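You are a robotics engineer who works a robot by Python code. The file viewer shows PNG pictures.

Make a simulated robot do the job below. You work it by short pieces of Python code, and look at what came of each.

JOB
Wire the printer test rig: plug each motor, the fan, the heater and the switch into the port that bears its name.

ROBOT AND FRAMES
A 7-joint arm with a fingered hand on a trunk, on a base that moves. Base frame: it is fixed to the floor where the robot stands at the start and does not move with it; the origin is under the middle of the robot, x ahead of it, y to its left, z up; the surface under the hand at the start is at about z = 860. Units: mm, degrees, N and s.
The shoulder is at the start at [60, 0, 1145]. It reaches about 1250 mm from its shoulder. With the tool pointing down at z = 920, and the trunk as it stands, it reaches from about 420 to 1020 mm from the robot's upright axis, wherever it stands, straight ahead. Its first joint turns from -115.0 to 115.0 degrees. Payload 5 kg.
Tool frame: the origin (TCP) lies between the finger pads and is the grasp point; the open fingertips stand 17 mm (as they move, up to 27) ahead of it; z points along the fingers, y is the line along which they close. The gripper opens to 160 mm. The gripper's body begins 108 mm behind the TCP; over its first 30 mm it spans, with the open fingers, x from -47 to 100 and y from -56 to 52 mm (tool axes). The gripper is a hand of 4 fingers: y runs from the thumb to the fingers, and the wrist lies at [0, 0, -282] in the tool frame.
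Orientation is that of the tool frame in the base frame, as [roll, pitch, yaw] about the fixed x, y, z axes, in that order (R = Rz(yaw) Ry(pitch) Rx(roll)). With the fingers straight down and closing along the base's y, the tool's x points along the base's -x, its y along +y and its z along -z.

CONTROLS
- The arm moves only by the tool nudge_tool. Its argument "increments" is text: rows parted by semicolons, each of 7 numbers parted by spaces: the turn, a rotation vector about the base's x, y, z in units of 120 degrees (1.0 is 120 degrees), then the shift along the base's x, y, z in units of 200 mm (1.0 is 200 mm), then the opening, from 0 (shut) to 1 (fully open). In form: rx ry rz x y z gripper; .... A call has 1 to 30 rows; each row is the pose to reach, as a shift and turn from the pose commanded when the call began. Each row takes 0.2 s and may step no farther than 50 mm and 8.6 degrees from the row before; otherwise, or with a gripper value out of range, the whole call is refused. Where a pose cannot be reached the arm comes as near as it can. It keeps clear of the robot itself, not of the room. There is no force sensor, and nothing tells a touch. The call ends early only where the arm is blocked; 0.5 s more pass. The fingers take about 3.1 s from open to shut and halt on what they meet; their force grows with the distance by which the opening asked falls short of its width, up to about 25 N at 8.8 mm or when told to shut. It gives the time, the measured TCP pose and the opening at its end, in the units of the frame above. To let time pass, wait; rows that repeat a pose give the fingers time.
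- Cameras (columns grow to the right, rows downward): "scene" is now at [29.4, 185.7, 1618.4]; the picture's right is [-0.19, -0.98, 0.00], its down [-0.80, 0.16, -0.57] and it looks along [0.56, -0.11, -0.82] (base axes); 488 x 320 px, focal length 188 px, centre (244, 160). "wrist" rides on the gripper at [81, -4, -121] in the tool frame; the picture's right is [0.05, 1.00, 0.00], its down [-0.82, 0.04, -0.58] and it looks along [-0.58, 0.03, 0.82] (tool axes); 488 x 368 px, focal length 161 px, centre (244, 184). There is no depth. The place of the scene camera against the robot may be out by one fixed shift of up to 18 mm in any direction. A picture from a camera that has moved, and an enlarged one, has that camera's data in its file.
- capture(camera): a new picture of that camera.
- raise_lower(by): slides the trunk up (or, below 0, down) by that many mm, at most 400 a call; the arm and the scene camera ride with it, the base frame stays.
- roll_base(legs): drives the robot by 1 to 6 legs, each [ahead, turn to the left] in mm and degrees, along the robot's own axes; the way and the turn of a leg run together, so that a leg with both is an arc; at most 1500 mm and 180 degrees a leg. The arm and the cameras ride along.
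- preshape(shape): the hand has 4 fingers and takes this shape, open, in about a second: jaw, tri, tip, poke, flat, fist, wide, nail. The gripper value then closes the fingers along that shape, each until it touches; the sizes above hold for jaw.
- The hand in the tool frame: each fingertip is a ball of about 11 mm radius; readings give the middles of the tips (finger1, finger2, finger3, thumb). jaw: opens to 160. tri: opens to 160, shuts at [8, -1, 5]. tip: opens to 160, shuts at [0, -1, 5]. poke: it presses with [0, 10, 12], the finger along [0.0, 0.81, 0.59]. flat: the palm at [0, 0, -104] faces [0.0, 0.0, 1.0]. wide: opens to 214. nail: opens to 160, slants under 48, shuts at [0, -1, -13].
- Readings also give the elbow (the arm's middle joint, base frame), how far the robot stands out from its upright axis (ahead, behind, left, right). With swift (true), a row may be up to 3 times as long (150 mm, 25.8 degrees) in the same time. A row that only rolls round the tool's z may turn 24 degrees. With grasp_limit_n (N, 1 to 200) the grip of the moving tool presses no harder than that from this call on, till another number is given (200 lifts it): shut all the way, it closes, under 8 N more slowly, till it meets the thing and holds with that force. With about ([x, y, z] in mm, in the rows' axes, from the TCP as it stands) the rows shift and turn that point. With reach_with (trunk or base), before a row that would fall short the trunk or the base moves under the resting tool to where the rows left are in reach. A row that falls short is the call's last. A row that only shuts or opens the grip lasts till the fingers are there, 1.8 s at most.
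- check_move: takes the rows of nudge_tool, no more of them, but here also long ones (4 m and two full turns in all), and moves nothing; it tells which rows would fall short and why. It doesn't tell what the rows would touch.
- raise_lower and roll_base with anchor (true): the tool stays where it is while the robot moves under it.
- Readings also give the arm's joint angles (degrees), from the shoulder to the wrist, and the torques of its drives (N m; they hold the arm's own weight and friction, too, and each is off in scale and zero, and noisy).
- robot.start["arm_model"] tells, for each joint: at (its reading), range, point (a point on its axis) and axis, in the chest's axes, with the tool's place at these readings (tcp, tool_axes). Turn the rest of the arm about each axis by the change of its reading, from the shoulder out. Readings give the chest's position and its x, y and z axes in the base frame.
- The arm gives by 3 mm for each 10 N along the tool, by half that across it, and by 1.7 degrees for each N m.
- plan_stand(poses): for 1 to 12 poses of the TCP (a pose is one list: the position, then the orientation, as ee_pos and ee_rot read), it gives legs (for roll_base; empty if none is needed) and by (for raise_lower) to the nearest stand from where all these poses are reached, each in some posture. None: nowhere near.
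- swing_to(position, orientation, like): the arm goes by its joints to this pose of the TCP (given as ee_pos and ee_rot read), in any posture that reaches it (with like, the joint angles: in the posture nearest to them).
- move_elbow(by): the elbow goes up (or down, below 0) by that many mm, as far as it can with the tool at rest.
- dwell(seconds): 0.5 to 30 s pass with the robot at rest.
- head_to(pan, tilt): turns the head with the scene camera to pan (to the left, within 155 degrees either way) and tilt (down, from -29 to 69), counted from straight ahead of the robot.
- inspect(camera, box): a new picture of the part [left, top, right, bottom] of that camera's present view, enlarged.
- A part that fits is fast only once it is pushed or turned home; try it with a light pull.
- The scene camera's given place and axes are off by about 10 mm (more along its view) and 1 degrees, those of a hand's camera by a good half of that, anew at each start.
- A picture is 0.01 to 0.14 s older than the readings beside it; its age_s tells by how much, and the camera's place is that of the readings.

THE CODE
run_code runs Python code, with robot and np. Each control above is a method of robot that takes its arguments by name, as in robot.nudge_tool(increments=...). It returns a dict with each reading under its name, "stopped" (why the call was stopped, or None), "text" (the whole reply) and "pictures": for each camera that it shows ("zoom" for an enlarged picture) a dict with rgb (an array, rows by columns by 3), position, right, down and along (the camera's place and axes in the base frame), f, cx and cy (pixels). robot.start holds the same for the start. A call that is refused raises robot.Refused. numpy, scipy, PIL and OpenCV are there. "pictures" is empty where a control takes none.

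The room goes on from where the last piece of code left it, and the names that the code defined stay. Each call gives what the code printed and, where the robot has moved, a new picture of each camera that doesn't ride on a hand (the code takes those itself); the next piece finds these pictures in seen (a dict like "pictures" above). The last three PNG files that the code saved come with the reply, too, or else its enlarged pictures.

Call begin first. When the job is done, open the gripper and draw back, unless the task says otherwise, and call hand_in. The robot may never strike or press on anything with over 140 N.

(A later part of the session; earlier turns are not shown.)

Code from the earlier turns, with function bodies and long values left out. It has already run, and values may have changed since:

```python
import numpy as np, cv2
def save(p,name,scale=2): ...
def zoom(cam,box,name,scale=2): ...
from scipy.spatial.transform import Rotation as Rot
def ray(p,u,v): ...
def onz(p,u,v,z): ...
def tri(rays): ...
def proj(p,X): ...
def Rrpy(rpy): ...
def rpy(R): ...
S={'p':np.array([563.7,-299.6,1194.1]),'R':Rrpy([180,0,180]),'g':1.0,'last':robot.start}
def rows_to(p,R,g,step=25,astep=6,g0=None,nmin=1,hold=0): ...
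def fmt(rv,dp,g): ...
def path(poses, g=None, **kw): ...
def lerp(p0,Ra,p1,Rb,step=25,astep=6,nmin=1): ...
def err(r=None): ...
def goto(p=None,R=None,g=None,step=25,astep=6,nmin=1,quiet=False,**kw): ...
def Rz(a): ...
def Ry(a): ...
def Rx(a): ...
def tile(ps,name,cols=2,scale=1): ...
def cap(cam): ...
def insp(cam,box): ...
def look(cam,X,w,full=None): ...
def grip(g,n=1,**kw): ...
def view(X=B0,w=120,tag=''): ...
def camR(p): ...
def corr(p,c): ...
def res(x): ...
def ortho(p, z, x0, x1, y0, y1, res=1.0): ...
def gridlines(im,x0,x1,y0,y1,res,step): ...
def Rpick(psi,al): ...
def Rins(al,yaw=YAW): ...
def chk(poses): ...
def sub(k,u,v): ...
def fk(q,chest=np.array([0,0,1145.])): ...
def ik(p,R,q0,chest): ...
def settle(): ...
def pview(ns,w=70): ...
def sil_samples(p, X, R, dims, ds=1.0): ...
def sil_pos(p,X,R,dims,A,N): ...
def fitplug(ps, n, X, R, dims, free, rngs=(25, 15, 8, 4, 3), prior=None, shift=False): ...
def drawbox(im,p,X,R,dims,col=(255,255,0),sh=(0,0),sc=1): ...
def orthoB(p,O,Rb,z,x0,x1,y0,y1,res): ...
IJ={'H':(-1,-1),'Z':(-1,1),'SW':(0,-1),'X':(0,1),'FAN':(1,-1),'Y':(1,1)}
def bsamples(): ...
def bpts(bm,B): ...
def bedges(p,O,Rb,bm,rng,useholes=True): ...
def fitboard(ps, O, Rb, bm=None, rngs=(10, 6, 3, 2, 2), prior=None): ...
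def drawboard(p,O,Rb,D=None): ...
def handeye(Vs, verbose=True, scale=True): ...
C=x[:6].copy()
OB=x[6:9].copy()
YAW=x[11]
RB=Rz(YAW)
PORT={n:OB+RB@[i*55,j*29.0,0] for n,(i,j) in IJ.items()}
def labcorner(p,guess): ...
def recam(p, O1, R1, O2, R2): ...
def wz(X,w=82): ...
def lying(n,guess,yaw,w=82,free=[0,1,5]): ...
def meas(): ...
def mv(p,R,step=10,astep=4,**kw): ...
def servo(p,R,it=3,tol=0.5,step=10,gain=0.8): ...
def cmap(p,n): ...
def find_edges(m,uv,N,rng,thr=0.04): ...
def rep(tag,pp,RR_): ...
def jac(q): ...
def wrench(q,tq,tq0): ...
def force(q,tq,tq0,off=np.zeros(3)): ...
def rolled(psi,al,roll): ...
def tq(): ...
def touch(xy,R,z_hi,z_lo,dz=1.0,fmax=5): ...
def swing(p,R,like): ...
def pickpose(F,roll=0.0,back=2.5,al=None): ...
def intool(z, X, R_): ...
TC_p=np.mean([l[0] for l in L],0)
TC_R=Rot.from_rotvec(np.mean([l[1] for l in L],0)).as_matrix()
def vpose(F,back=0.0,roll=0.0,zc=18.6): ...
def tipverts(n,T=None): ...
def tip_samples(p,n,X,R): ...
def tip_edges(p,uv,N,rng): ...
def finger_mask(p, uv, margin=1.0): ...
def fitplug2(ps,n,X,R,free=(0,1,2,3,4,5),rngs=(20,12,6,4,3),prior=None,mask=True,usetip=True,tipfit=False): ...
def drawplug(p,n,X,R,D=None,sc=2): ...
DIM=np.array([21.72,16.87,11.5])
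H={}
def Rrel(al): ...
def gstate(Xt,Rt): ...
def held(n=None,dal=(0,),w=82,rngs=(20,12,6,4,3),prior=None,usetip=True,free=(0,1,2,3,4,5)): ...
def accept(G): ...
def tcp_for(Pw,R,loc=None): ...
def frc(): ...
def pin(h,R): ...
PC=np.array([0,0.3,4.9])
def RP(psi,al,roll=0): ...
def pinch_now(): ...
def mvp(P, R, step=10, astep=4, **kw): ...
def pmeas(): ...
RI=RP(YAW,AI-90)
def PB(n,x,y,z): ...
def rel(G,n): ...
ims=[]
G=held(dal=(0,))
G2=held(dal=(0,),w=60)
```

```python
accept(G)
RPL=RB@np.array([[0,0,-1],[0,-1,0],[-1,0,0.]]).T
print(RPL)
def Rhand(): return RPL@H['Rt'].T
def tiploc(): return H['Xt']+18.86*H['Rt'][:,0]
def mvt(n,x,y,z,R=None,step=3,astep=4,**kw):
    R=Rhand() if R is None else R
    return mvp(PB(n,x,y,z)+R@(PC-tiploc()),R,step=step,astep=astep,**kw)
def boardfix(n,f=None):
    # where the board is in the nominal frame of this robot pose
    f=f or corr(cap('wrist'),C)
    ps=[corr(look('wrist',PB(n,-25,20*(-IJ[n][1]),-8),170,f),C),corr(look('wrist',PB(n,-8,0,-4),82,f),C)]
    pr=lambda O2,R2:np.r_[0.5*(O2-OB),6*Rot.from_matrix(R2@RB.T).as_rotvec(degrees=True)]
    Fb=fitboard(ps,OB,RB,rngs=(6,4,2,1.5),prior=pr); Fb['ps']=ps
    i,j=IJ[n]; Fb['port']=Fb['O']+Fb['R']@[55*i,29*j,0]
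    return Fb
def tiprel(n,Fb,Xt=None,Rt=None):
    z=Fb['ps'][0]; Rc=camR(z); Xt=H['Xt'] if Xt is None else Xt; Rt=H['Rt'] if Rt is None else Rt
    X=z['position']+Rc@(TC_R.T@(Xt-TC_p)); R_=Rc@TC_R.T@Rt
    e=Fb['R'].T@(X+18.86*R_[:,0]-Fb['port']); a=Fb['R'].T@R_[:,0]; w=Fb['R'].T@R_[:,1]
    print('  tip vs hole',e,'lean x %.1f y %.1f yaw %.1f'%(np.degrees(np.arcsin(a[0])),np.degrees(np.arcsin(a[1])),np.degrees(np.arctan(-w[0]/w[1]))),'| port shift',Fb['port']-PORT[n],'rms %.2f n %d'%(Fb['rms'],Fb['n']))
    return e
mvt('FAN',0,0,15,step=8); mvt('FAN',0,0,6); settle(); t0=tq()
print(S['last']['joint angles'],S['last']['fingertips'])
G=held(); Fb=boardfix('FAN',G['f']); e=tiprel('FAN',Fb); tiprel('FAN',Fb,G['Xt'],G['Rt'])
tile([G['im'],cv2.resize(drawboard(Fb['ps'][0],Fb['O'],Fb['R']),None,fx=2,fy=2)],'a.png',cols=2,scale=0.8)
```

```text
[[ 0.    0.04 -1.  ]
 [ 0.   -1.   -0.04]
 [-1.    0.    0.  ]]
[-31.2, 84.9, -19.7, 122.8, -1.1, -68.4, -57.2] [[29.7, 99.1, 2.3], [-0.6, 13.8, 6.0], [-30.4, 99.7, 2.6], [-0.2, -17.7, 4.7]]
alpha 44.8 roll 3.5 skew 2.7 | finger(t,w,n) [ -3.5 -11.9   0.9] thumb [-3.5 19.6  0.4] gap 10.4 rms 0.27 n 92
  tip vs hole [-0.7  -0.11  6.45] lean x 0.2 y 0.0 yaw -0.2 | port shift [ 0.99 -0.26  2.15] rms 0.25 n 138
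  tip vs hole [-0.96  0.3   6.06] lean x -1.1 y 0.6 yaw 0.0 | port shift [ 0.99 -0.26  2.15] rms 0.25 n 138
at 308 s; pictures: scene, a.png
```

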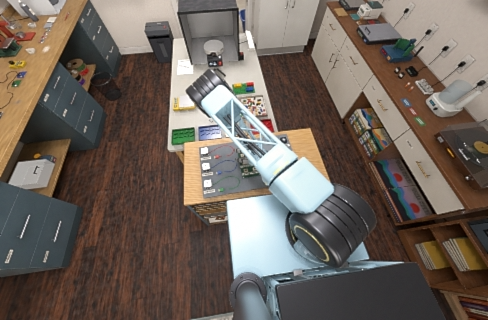

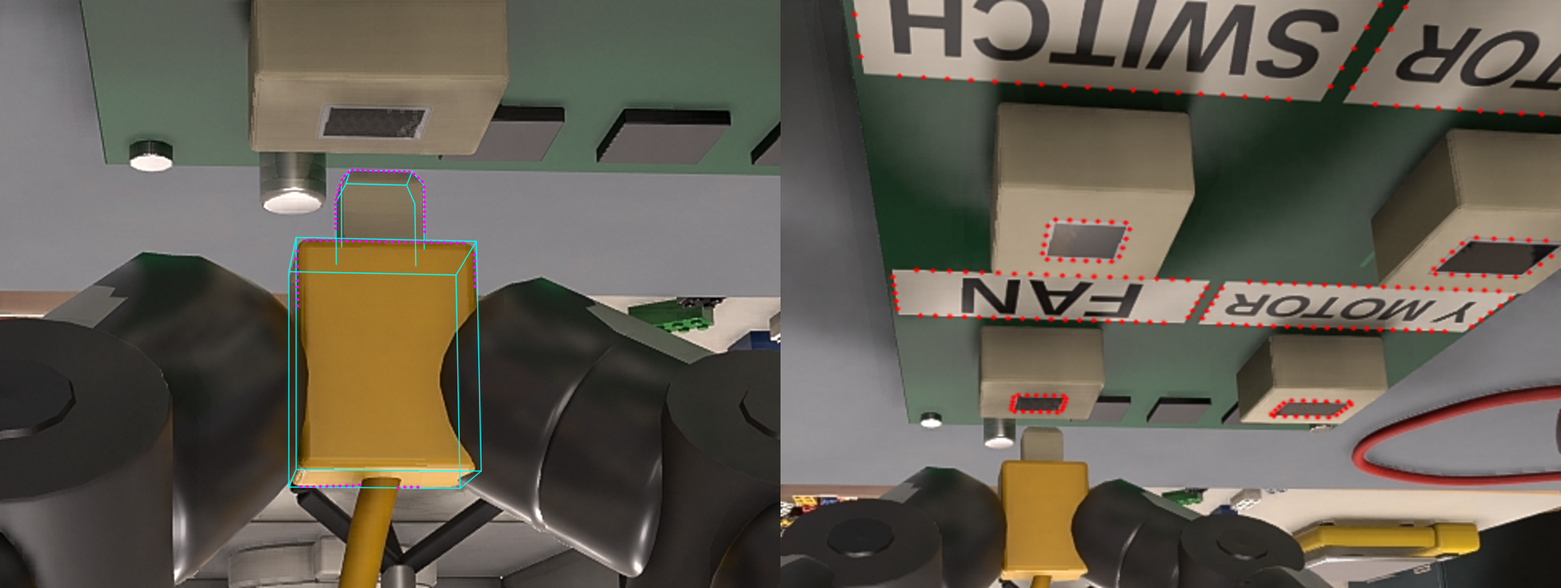

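```python
cx,cy=0.8,-0.1
mvt('FAN',cx,cy,1.5); settle(); t0=tq()
Fb=boardfix('FAN'); e=tiprel('FAN',Fb); ims=[Fb['ps'][1]]
cx-=0.7*(e[0]-0.1); cy-=0.7*(e[1]+0.15)
for z_ in (0,-1.5,-3,-4.5):
    mvt('FAN',cx,cy,z_); settle(); Fz=frc(); print(z_,Fz)
    Fb=boardfix('FAN'); e=tiprel('FAN',Fb); ims.append(Fb['ps'][1])
    if Fz[2]>5: break
tile(ims,'a.png',cols=3,scale=1.1)
```

```text
tip vs hole [ 0.87 -0.38  1.62] lean x 0.2 y 0.1 yaw -0.2 | port shift [-0.41  0.38  0.34] rms 0.29 n 88
0 [ 0.23 -0.25  0.49]
  tip vs hole [ 1.17 -0.23  0.48] lean x 0.2 y 0.1 yaw -0.1 | port shift [ 0.51  0.16 -0.25] rms 0.29 n 92
-1.5 [ 0.41 -0.39  0.92]
  tip vs hole [ 0.87 -0.22 -0.88] lean x 0.2 y 0.0 yaw -0.2 | port shift [0.78 0.18 0.61] rms 0.29 n 105
-3 [ 0.41 -0.52  3.04]
  tip vs hole [ 1.06 -0.15 -2.57] lean x 0.2 y 0.1 yaw -0.1 | port shift [-0.41  0.29 -0.03] rms 0.29 n 89
-4.5 [ 0.43 -0.18  6.68]
  tip vs hole [ 0.97 -0.13 -3.66] lean x 0.3 y 0.1 yaw -0.1 | port shift [-0.29 -0.84 -0.58] rms 0.31 n 93
at 317 s; pictures: scene, a.png
```

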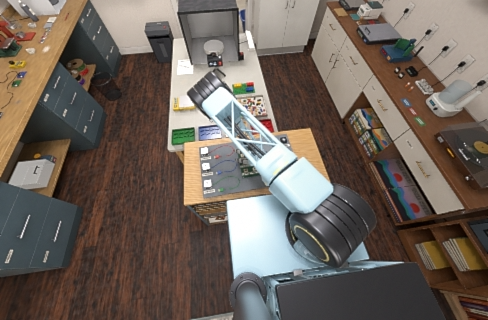

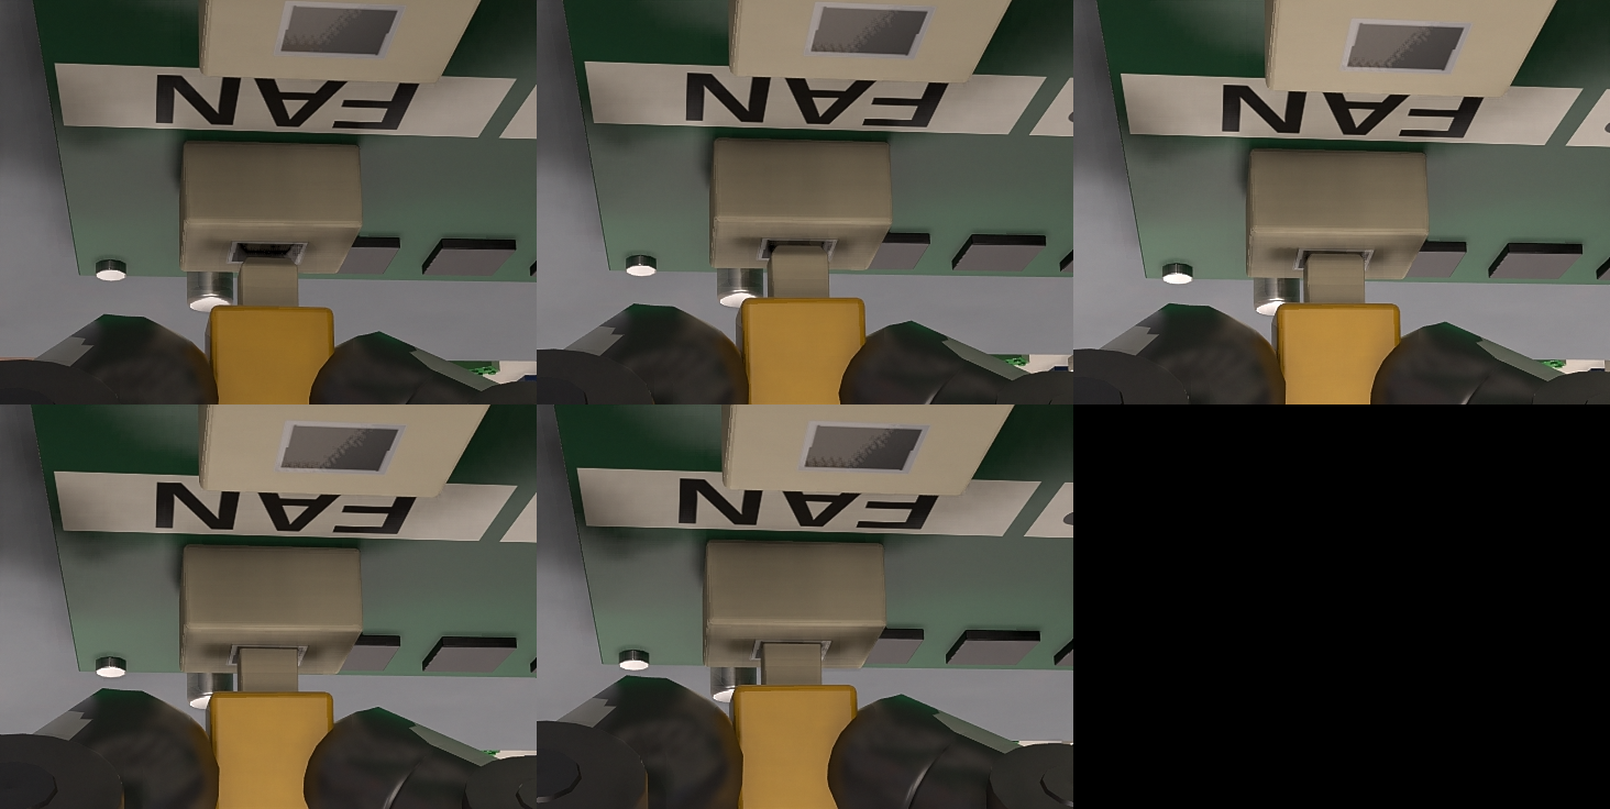

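```python
def inport(n,w=82):
    settle()
    pr=lambda X2,R2:np.r_[0,0]
    G=held(usetip=False,w=w); Fb=boardfix(n,G['f']); e=tiprel(n,Fb,G['Xt'],G['Rt']); print('  force',frc(),S['last']['fingertips'])
    return G,Fb,e
G,Fb,e=inport('FAN')
z=look('wrist',PB('FAN',0,0,5),41,G['f'])
tile([G['im'],cv2.resize((255*(z['rgb']/255.)**0.8).astype(np.uint8),None,fx=2,fy=2,interpolation=cv2.INTER_CUBIC)],'a.png',cols=2,scale=0.8)
```

```text
alpha 42.0 roll -0.2 skew 3.5 | finger(t,w,n) [ -2.2 -11.7   3.3] thumb [-1.5 20.1  4.9] gap 10.8 rms 0.24 n 47
  tip vs hole [ 2.84  0.72 -2.69] lean x -3.7 y -0.4 yaw 4.0 | port shift [-0.31 -0.96 -0.56] rms 0.33 n 88
  force [ 0.62 -0.18  6.23] [[29.7, 99.1, 2.3], [-0.2, 14.1, 5.9], [-30.4, 99.7, 2.6], [-0.2, -17.7, 4.7]]
at 317 s; pictures: scene, a.png
```

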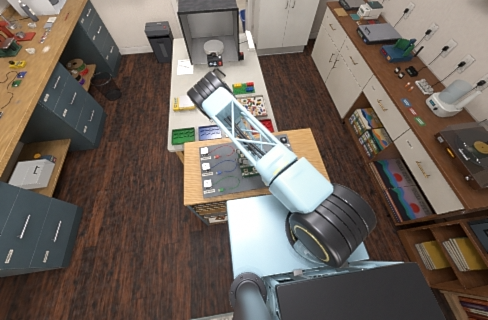

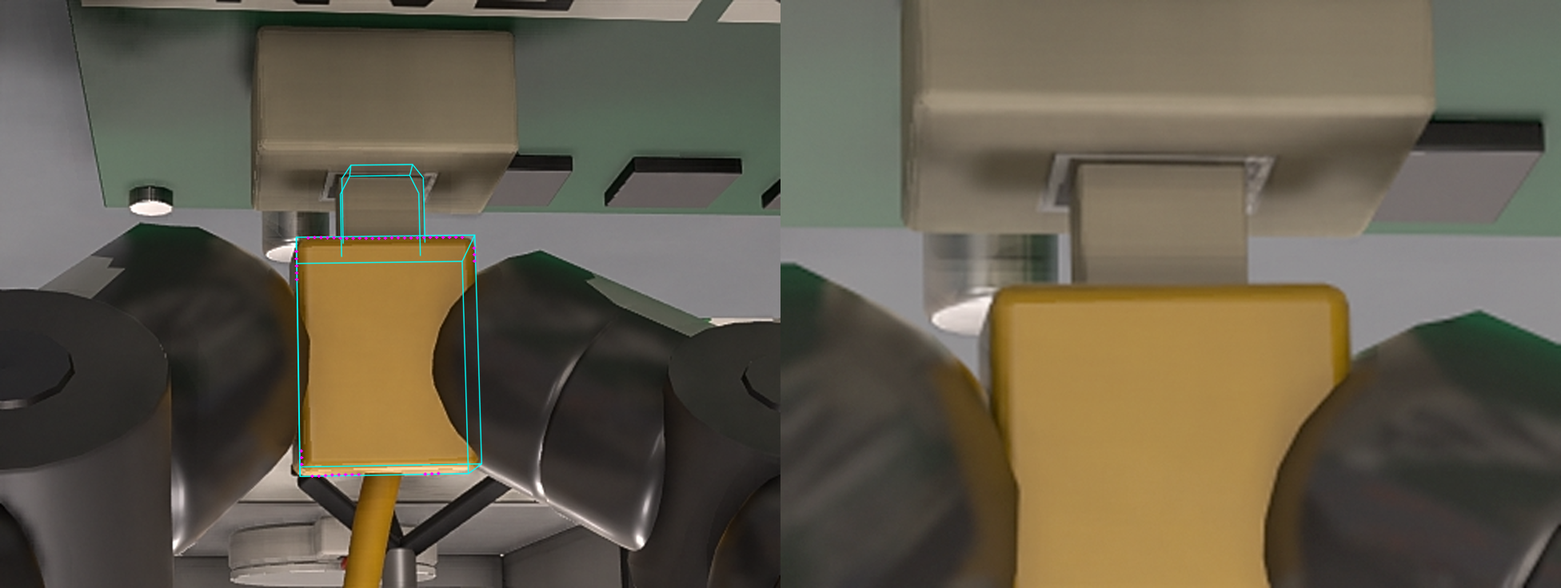

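```python
mvt('FAN',cx,cy,-2.8); cx-=1.7; mvt('FAN',cx,cy,-2.8,step=0.6)
ims=[]
for z_ in (-2.8,-4.5,-6,-7.5):
    mvt('FAN',cx,cy,z_); print(z_); settle(); Fz=frc(); f=corr(cap('wrist'),C); ims.append(look('wrist',PB('FAN',0,0,12),70,f)); print(Fz,S['last']['finger_gap'])
    if Fz[2]>14: break
tile(ims,'a.png',cols=2,scale=1.6)
```

```text
-2.8
[ 1.31 -1.34  1.13] 10.8
-4.5
[ 0.78 -1.06  4.98] 11.2
-6
[ 0.95 -0.86  5.9 ] 11.1
-7.5
[ 0.44 -0.8   6.69] 11.1
at 323 s; pictures: scene, a.png
```

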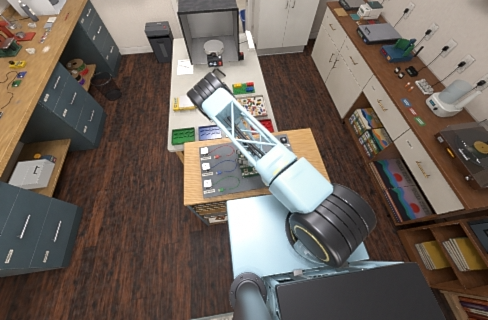

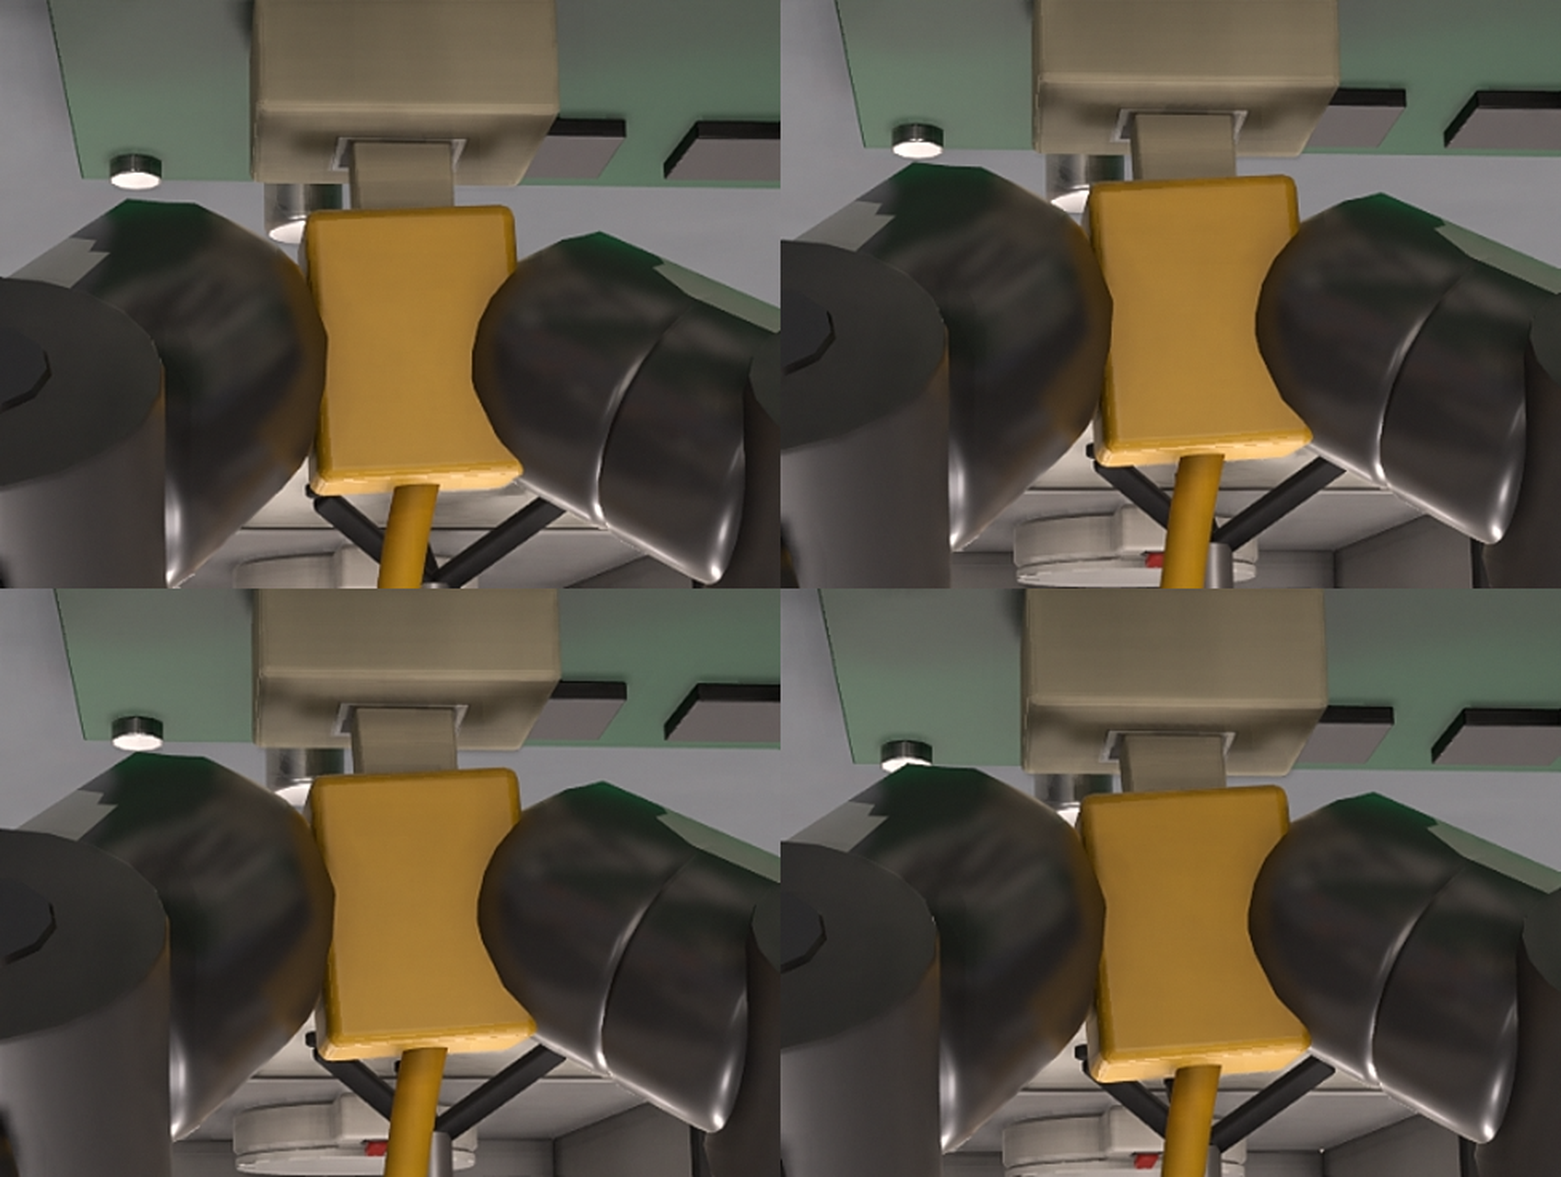

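```python
def shot(n,w=70,h=12):
    settle(); f=corr(cap('wrist'),C); z=corr(look('wrist',PB(n,0,0,h),w,f),C); print('F',frc(),'gap',S['last']['finger_gap'],np.array(S['last']['fingertips'])[[1,3]].ravel()); return z
mvt('FAN',cx,cy,-6); cy-=1.3; mvt('FAN',cx,cy,-6,step=0.6); ims=[shot('FAN')]
for lim in (9,14):
    grip(0.03,1,grasp_limit_n=lim); ims.append(shot('FAN'))
tile(ims,'a.png',cols=2,scale=1.6)
```

```text
F [0.34 1.57 1.27] gap 11.0 [  0.6  15.    5.1  -0.4 -17.8   2.2]
gap 10.8 [[30.0, 98.1, 3.2], [0.6, 15.0, 5.1], [-30.2, 98.2, 3.4], [0.2, -17.3, 3.3]]
F [0.53 1.24 1.14] gap 10.8 [  0.6  15.    5.1   0.2 -17.3   3.3]
gap 10.4 [[29.8, 95.1, 5.2], [0.2, 14.0, 5.0], [-30.5, 94.4, 5.2], [0.2, -17.3, 3.3]]
F [0.33 1.27 1.15] gap 10.4 [  0.2  14.    5.    0.2 -17.3   3.3]
at 327 s; pictures: scene, a.png
```

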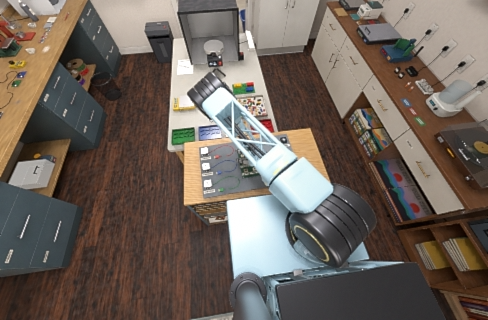

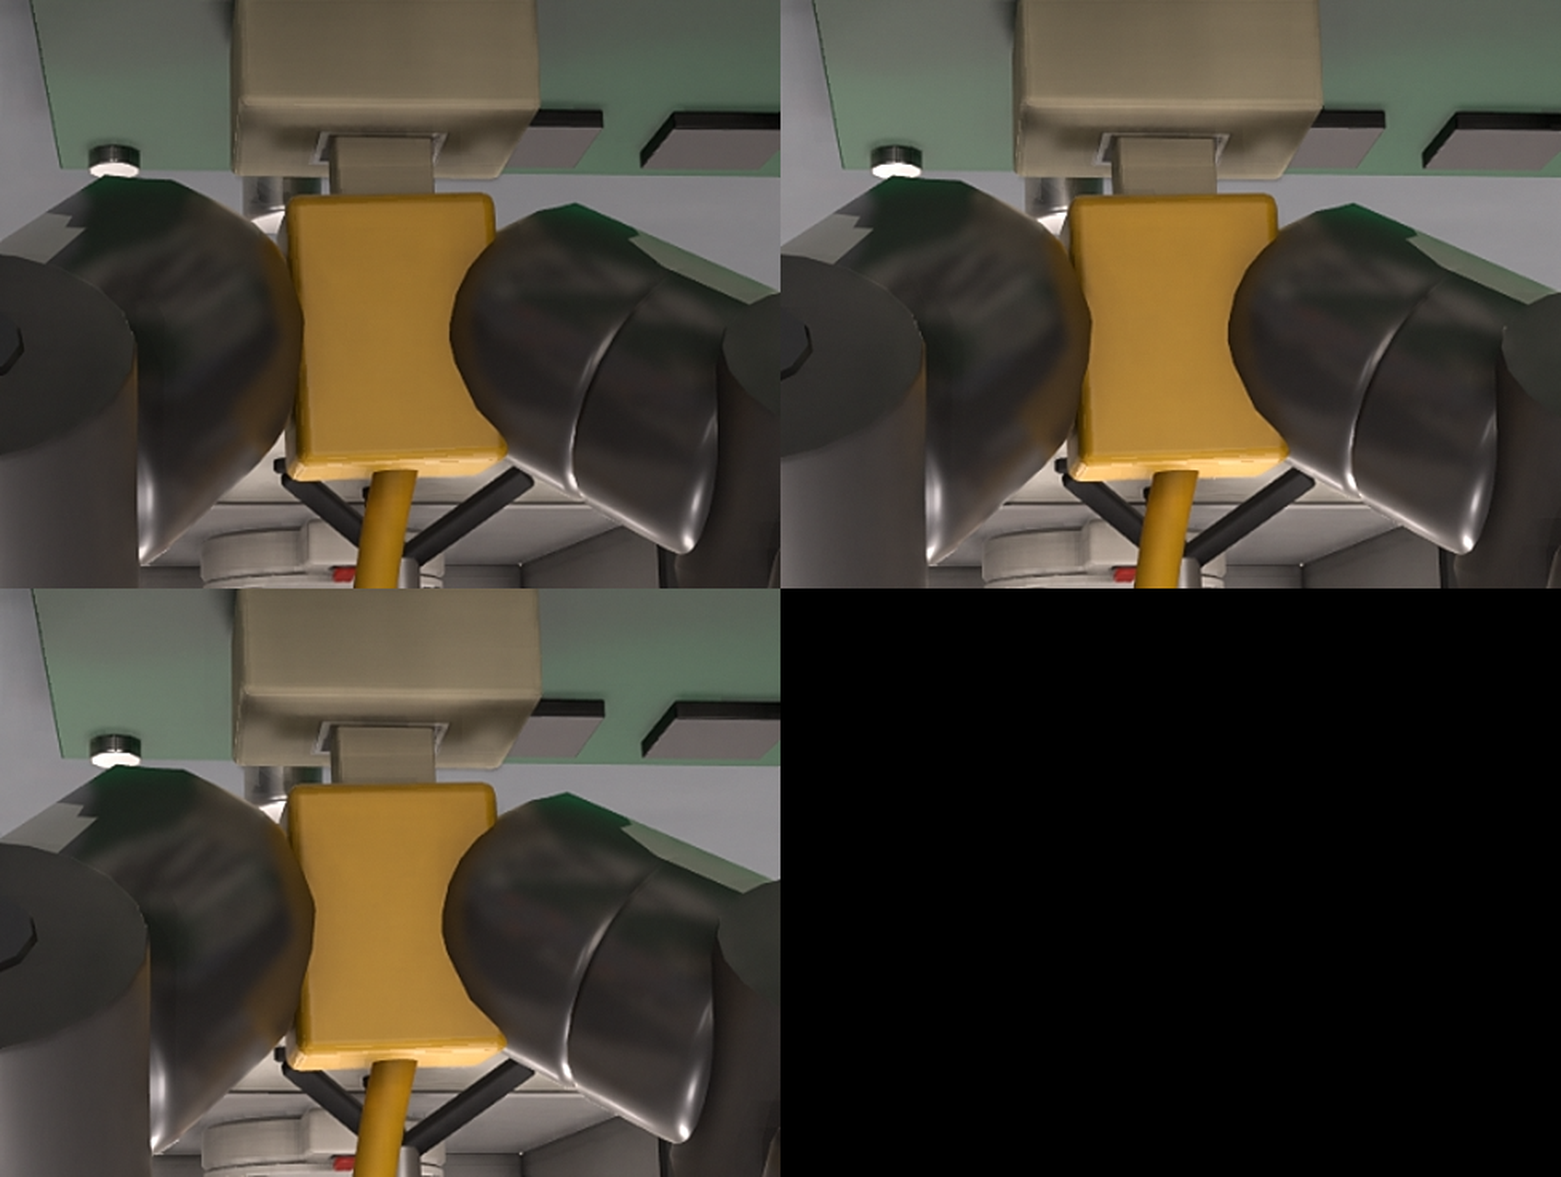

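```python
ims=[]
for z_ in (-8,-9.5,-11,-12.5):
    mvt('FAN',cx,cy,z_,step=1); print(z_,end=' '); ims.append(shot('FAN',h=8))
    if frc()[2]>18: break
tile(ims,'a.png',cols=2,scale=1.6)
```

```text
-8 F [0.16 1.24 6.92] gap 10.7 [  0.2  14.    5.    0.2 -17.3   3.3]
-9.5 F [0.68 2.61 9.4 ] gap 11.0 [ -0.3  15.    5.5   0.1 -15.8   3.5]
-11 F [ 0.1   2.98 11.13] gap 11.1 [ -0.3  15.    5.5   0.1 -15.8   3.5]
-12.5 F [-0.59  2.86 10.27] gap 11.1 [ -0.3  15.    5.5   0.1 -15.8   3.5]
at 332 s; pictures: scene, a.png
```

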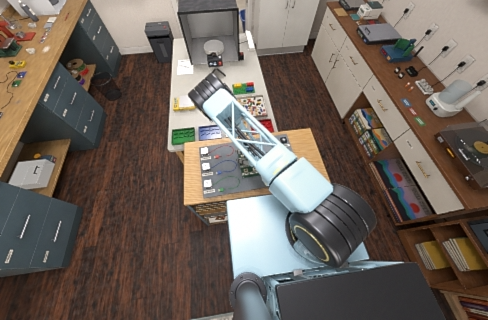

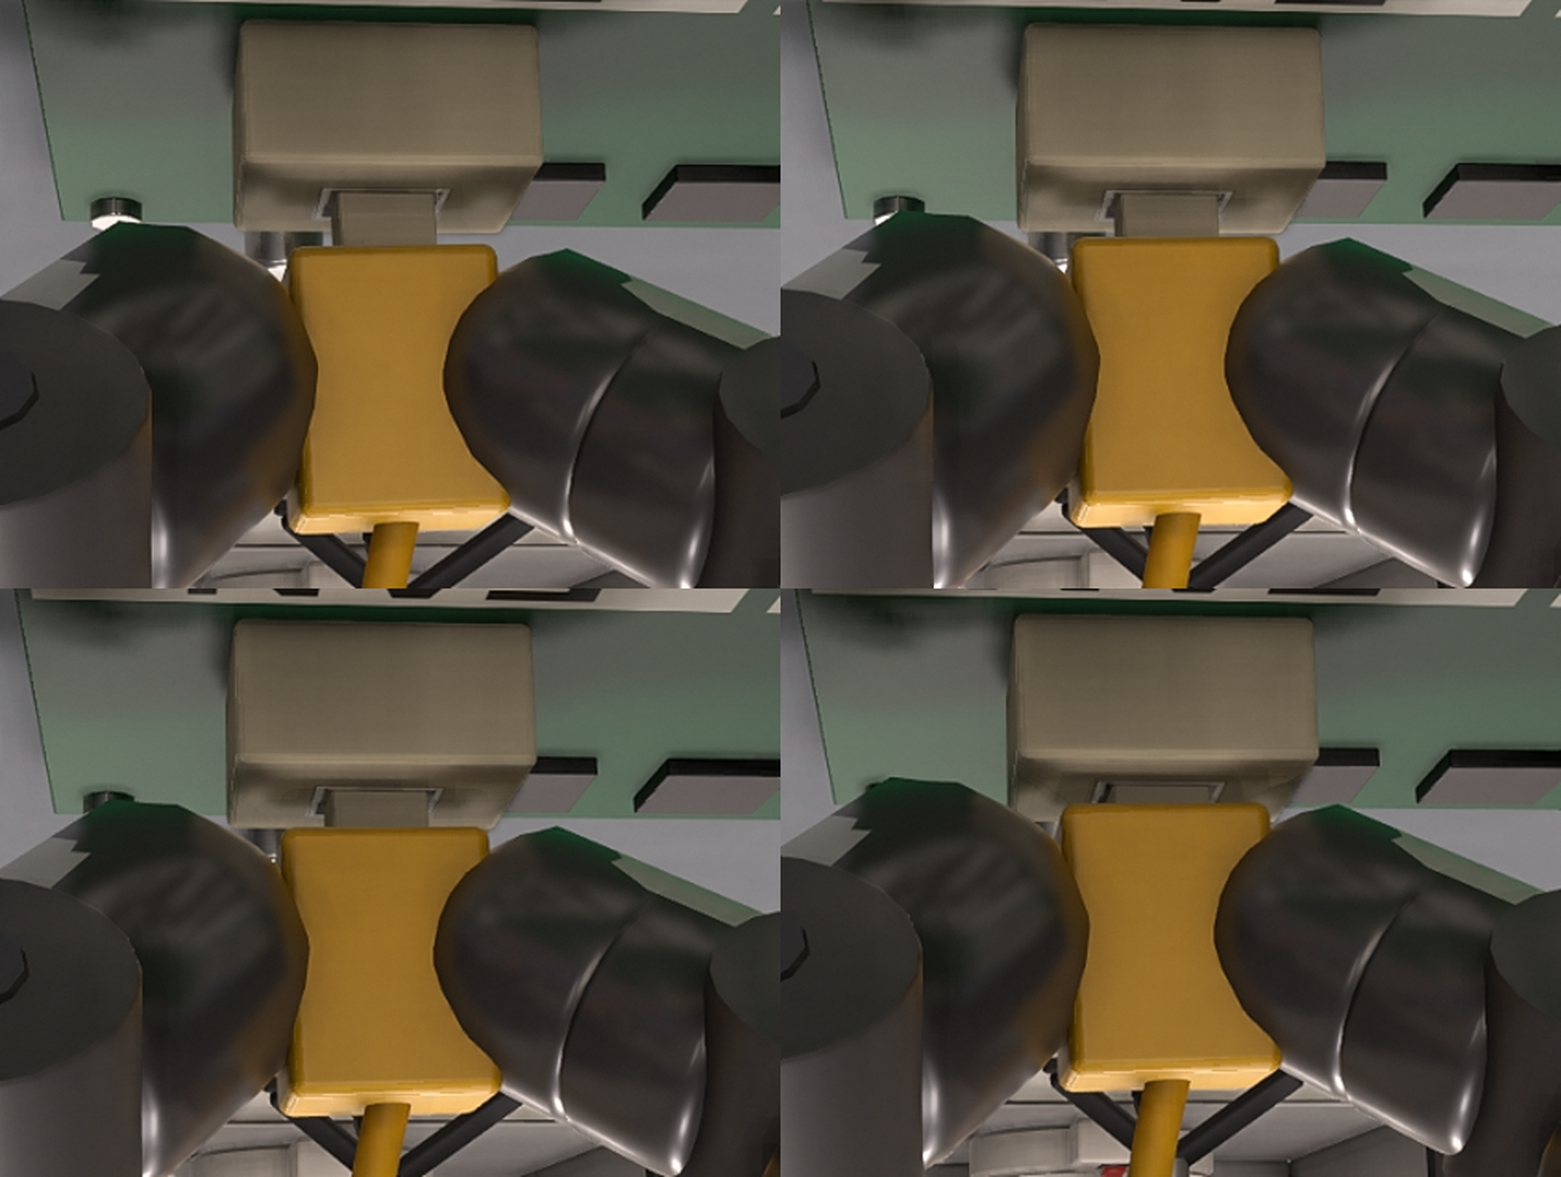

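```python
ims=[]
for z_ in (-13.7,-14.9,-16.1,-17.3):
    mvt('FAN',cx,cy,z_,step=1); print(z_,end=' '); ims.append(shot('FAN',h=6,w=60))
    if frc()[2]>17: break
tile(ims,'a.png',cols=2,scale=1.6)
```

```text
-13.7 F [ 1.36  2.66 12.84] gap 10.8 [ -0.3  15.    5.5   0.1 -15.8   3.5]
-14.9 F [ 0.45  3.19 16.06] gap 11.2 [  0.3  14.6   5.7   0.1 -16.1   3.5]
-16.1 F [-0.41  3.61 19.57] gap 11.4 [  0.3  14.6   5.7   0.1 -16.1   3.5]
at 335 s; pictures: scene, a.png
```

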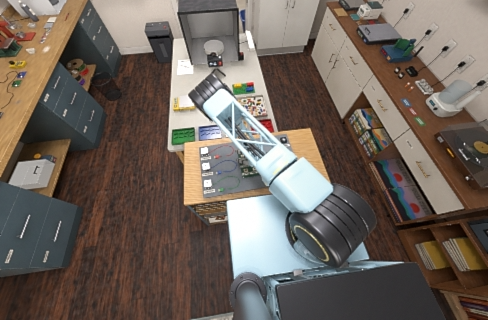

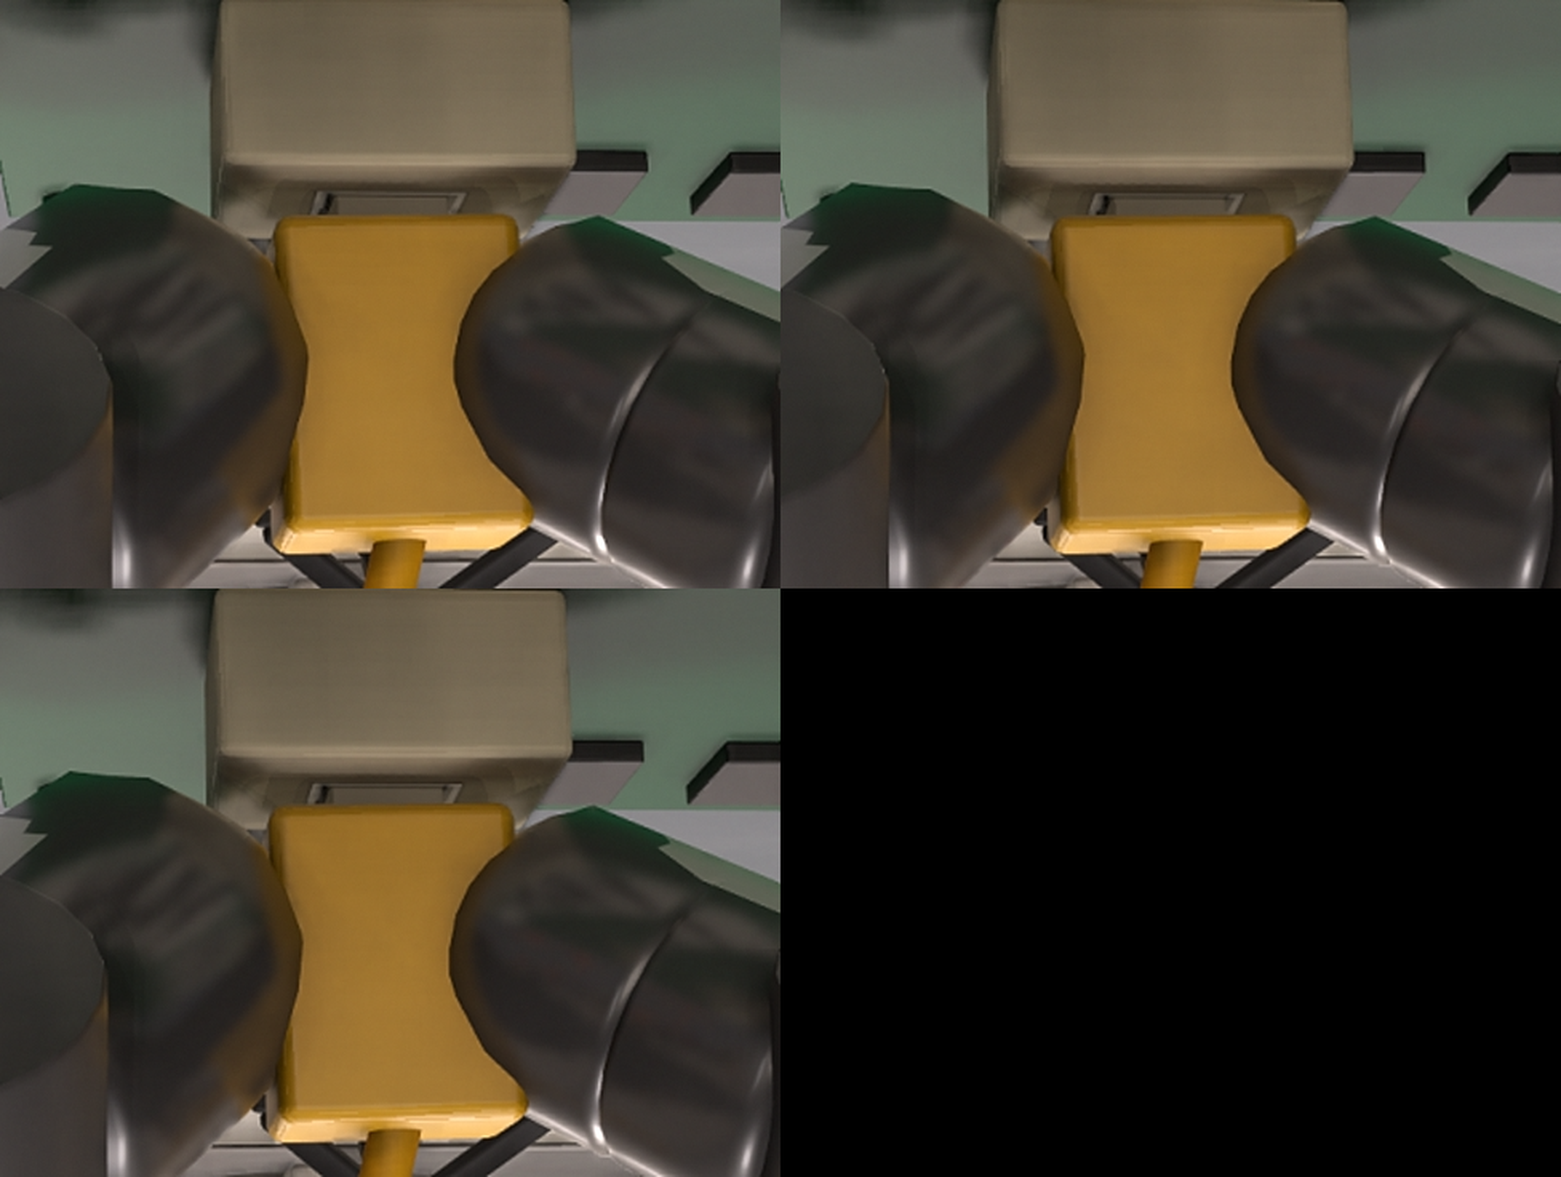

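```python
w=wrench(S['last']['joint angles'],tq(),t0); print('wrench',w,'lever y,x mm',w[3]/w[2]*1000,-w[4]/w[2]*1000)
pm,Rm=meas(); print([RB.T@(pm+Rm@np.array(t)-PORT['FAN']) for t in S['last']['fingertips']])
mvt('FAN',cx,cy+0.8,-10.5,step=1); ims=[shot('FAN',h=6,w=60)]
grip(0.2,2); ims.append(shot('FAN',h=6,w=60))
Fb=boardfix('FAN')
def seat(n,col,z,Fb,free=(0,1,2,3,4,5)):
    R_=Fb['R']@RB.T@RPL; X=Fb['port']+Fb['R']@[0,0,11.5]
    pr=lambda X2,R2:np.r_[8*(Fb['R'].T@(X2+R2[:,0]*13-Fb['port']))[:2],0.3*Rot.from_matrix(R2@R_.T).as_rotvec(degrees=True)]
    G=fitplug2([z],col,X,R_,rngs=(15,8,4,3),prior=pr,usetip=False,mask=False,free=free)
    e=Fb['R'].T@(G['X']+G['R'][:,0]*DIM[0]/2-Fb['port']); a=Fb['R'].T@G['R'][:,0]; w=Fb['R'].T@G['R'][:,1]
    print(n,'front face vs port top',e,'lean x %.1f y %.1f yaw %.1f'%(np.degrees(np.arcsin(a[0])),np.degrees(np.arcsin(a[1])),np.degrees(np.arctan(-w[0]/w[1]))),'rms %.2f n %d'%(G['rms'],G['n']))
    G['im']=drawplug(z,col,G['X'],G['R'],G['D'][0]); return G
G=seat('FAN','yellow',ims[-1],Fb)
tile([cv2.resize(ims[0]['rgb'],None,fx=2,fy=2),G['im']],'a.png',cols=2,scale=0.8)
```

```text
wrench [-0.46  3.6  19.45  0.08 -0.02 -0.06] lever y,x mm 4.010837111237081 1.1021233803841821
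[array([-29.59,  92.2 ,  -2.27]), array([-3.26, 12.03, 12.9 ]), array([13.54, 91.45, 39.87]), array([ -2.78, -18.74,  12.66])]
F [-0.05  0.27  4.11] gap 11.3 [  0.3  14.6   5.7   0.1 -16.1   3.5]
gap 30.8 [[30.3, 122.1, -12.1], [-0.3, 26.9, 6.5], [-30.4, 123.3, -14.1], [-0.1, -28.9, 4.4]]
F [0.12 0.12 0.22] gap 30.8 [ -0.3  26.9   6.5  -0.1 -28.9   4.4]
FAN front face vs port top [-0.01  0.05  1.82] lean x 0.2 y -1.1 yaw 0.7 rms 0.22 n 115
at 339 s; pictures: scene, a.png
```

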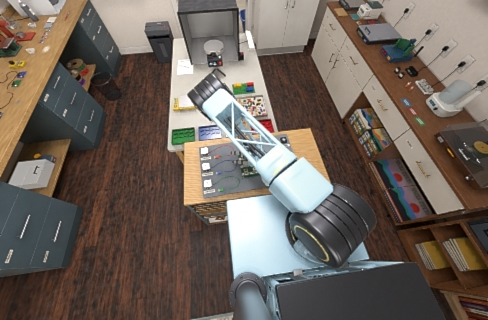

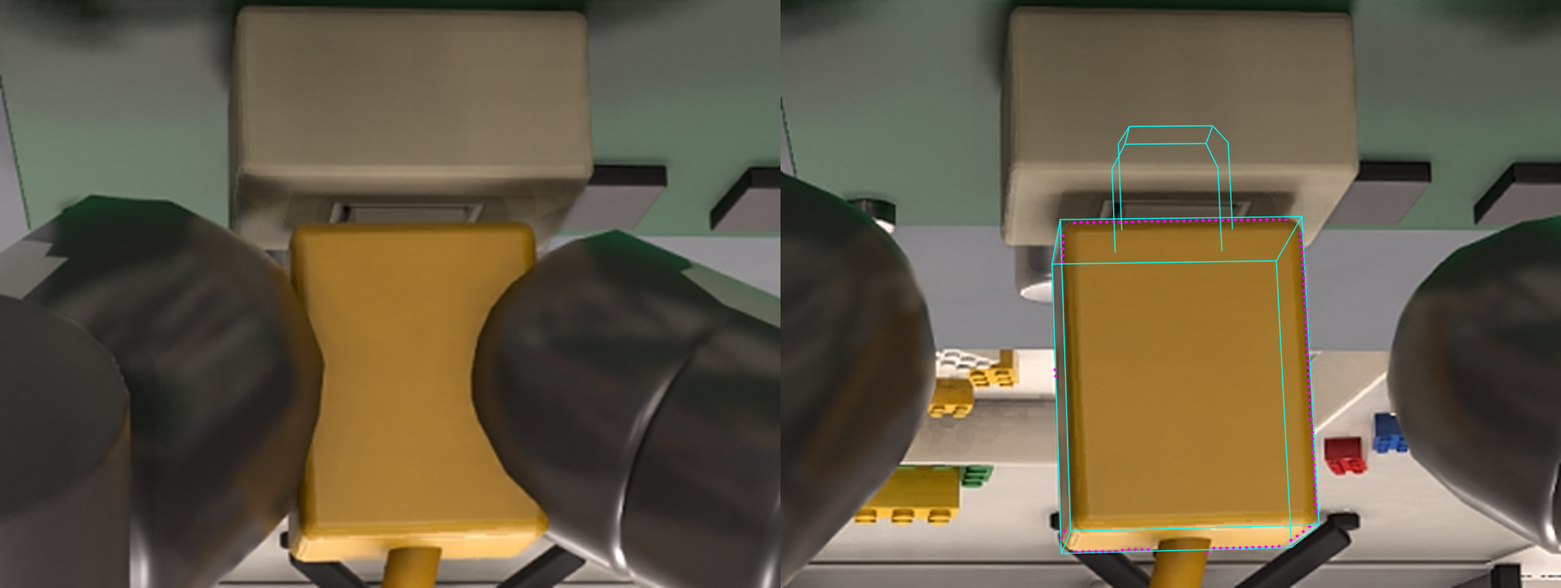

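```python
def pinch_rel(Fb):
    z=Fb['ps'][0]; Rc=camR(z); X=z['position']+Rc@(TC_R.T@(PC-TC_p)); return Fb['R'].T@(X-Fb['port'])
pr_=pinch_rel(Fb); print('pinch',pr_)
Rg=RP(YAW,48-90)
P1=pinch_now()+RB@(np.array([0,0,16.5])-pr_)
mvp(P1,Rg,step=2); settle(); t0=tq(); Fb=boardfix('FAN'); print('pinch',pinch_rel(Fb))
ims=[shot('FAN',h=8,w=60)]
grip(0.03,2,grasp_limit_n=200); ims.append(shot('FAN',h=8,w=60))
for dz in (3,6,8,10,12):
    mvp(P1-[0,0,dz],Rg,step=1.5); print(dz,end=' '); z=shot('FAN',h=8,w=60)
    if frc()[2]>27: break
ims.append(z); Fb=boardfix('FAN'); print('pinch',pinch_rel(Fb))
mvp(P1-[0,0,1],Rg,step=2); ims.append(shot('FAN',h=8,w=60))
tile(ims,'a.png',cols=2,scale=1.6)
```

```text
pinch [-2.06 -2.05 12.15]
pinch [ 0.5   1.24 16.14]
F [ 0.33  0.1  -0.18] gap 31.0 [ -0.3  26.9   6.5  -0.1 -28.9   4.4]
gap 15.6 [[30.1, 104.1, 0.1], [-0.2, 14.2, 4.9], [-30.1, 105.5, 0.0], [-0.6, -19.2, 3.0]]
F [ 1.34 -1.4  -2.39] gap 15.6 [ -0.2  14.2   4.9  -0.6 -19.2   3. ]
3 F [2.57 0.32 4.62] gap 15.8 [ -0.2  14.2   4.9  -0.6 -19.2   3. ]
6 F [ 2.43 -0.95  9.92] gap 15.9 [ -0.2  14.2   4.9  -0.6 -19.2   3. ]
8 F [ 2.23 -0.86 13.  ] gap 15.9 [ -0.2  14.2   4.9  -0.6 -19.2   3. ]
10 F [ 2.62 -1.53 20.57] gap 16.0 [ -0.2  14.2   4.9  -0.6 -19.2   3. ]
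12 F [ 3.86 -1.24 25.44] gap 16.2 [ -0.2  14.2   4.9  -0.6 -19.2   3. ]
pinch [ 1.3   0.07 11.73]
F [ 0.91 -0.7  -5.27] gap 15.4 [ -0.2  14.2   4.9  -0.6 -19.2   3. ]
at 351 s; pictures: scene, a.png
```

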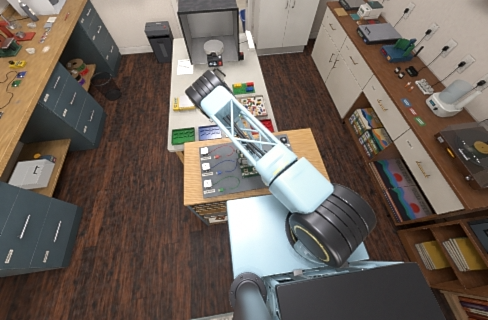

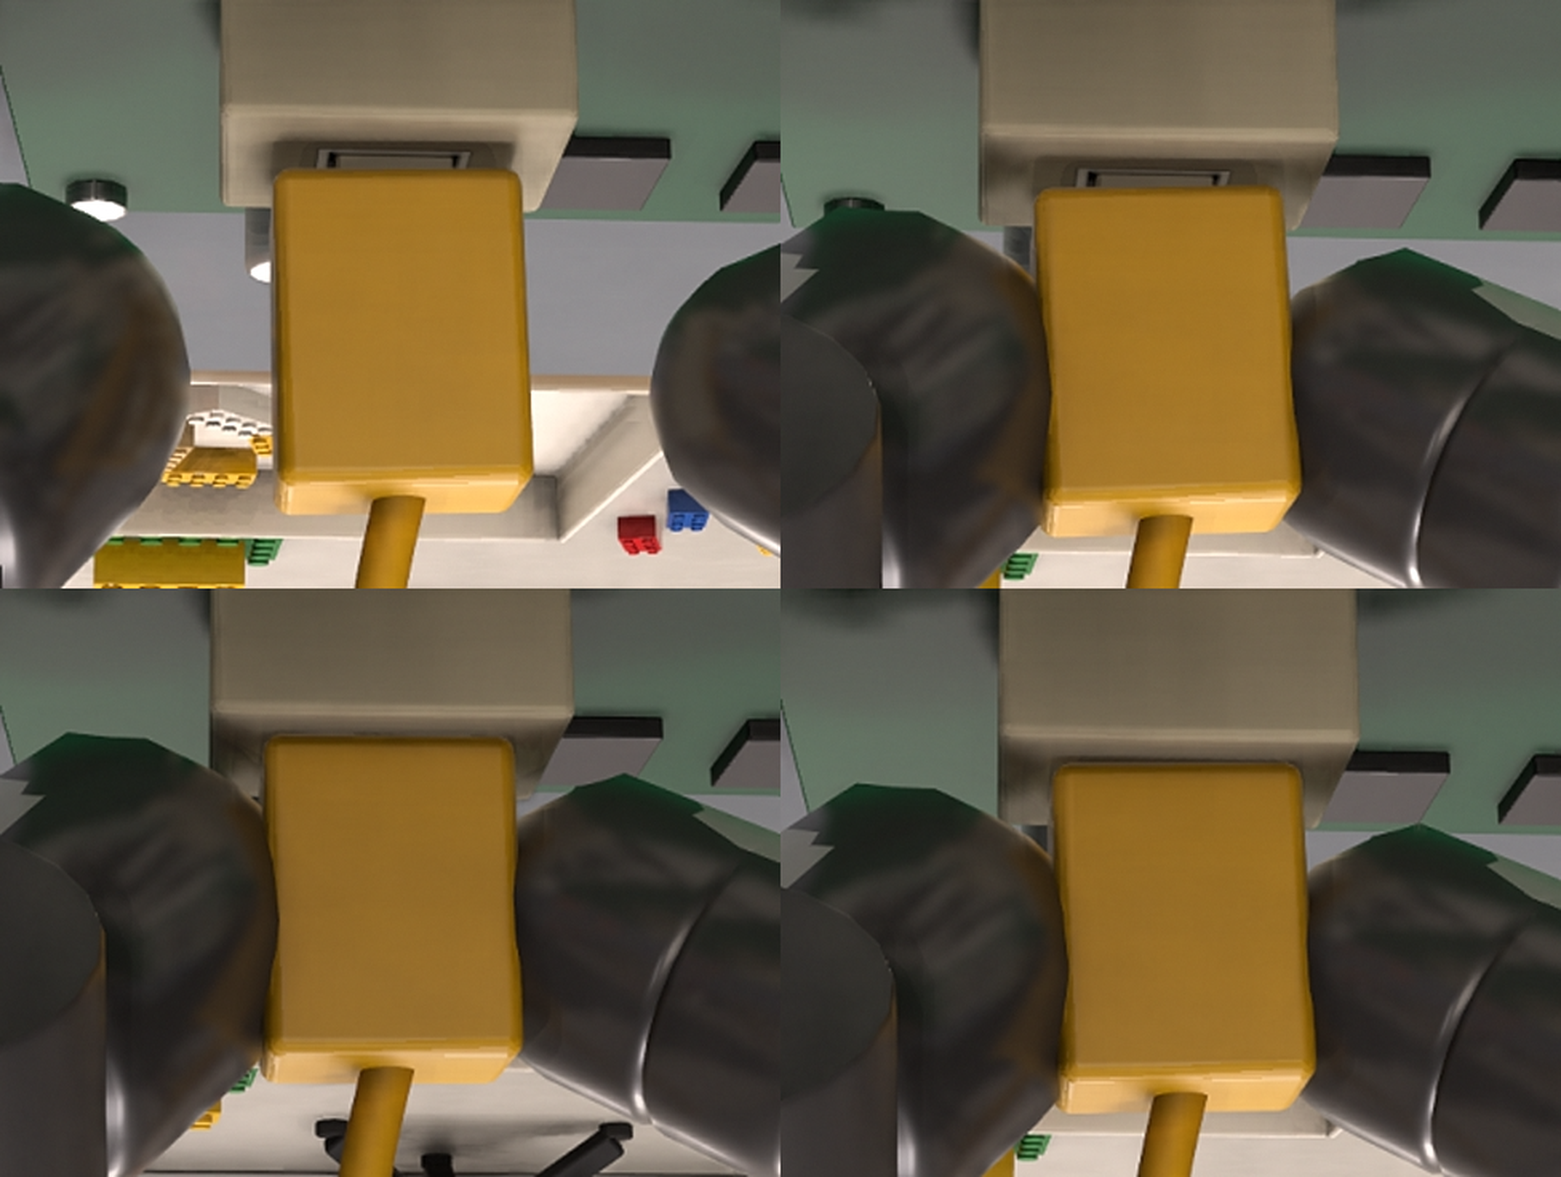

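```python
mvp(P1-[0,0,4],Rg,step=2); print(frc())
grip(0.22,2); z=shot('FAN',h=8,w=60); Fb=boardfix('FAN'); G=seat('FAN','yellow',z,Fb)
mvp(pinch_now()+RB@[-35,0,25],Rg,step=8); settle(); f1=cap('wrist')
mvp(pinch_now()+RB@[-20,0,60],RP(YAW,-10),step=10); settle(); f2=cap('wrist')
tile([G['im'],cv2.resize(f1['rgb'],None,fx=2,fy=2),cv2.resize(f2['rgb'],None,fx=2,fy=2)],'a.png',cols=2,scale=0.8)
```

```text
[ 2.16  1.01 -2.03]
gap 33.5 [[30.0, 121.9, -11.9], [0.2, 28.5, 6.9], [-30.0, 125.2, -15.0], [-0.1, -29.5, 4.2]]
F [ 0.23  0.13 -0.08] gap 33.5 [  0.2  28.5   6.9  -0.1 -29.5   4.2]
FAN front face vs port top [ 0.07 -0.09  0.15] lean x 1.8 y -1.4 yaw -1.1 rms 0.65 n 161
at 359 s; pictures: scene, a.png
```

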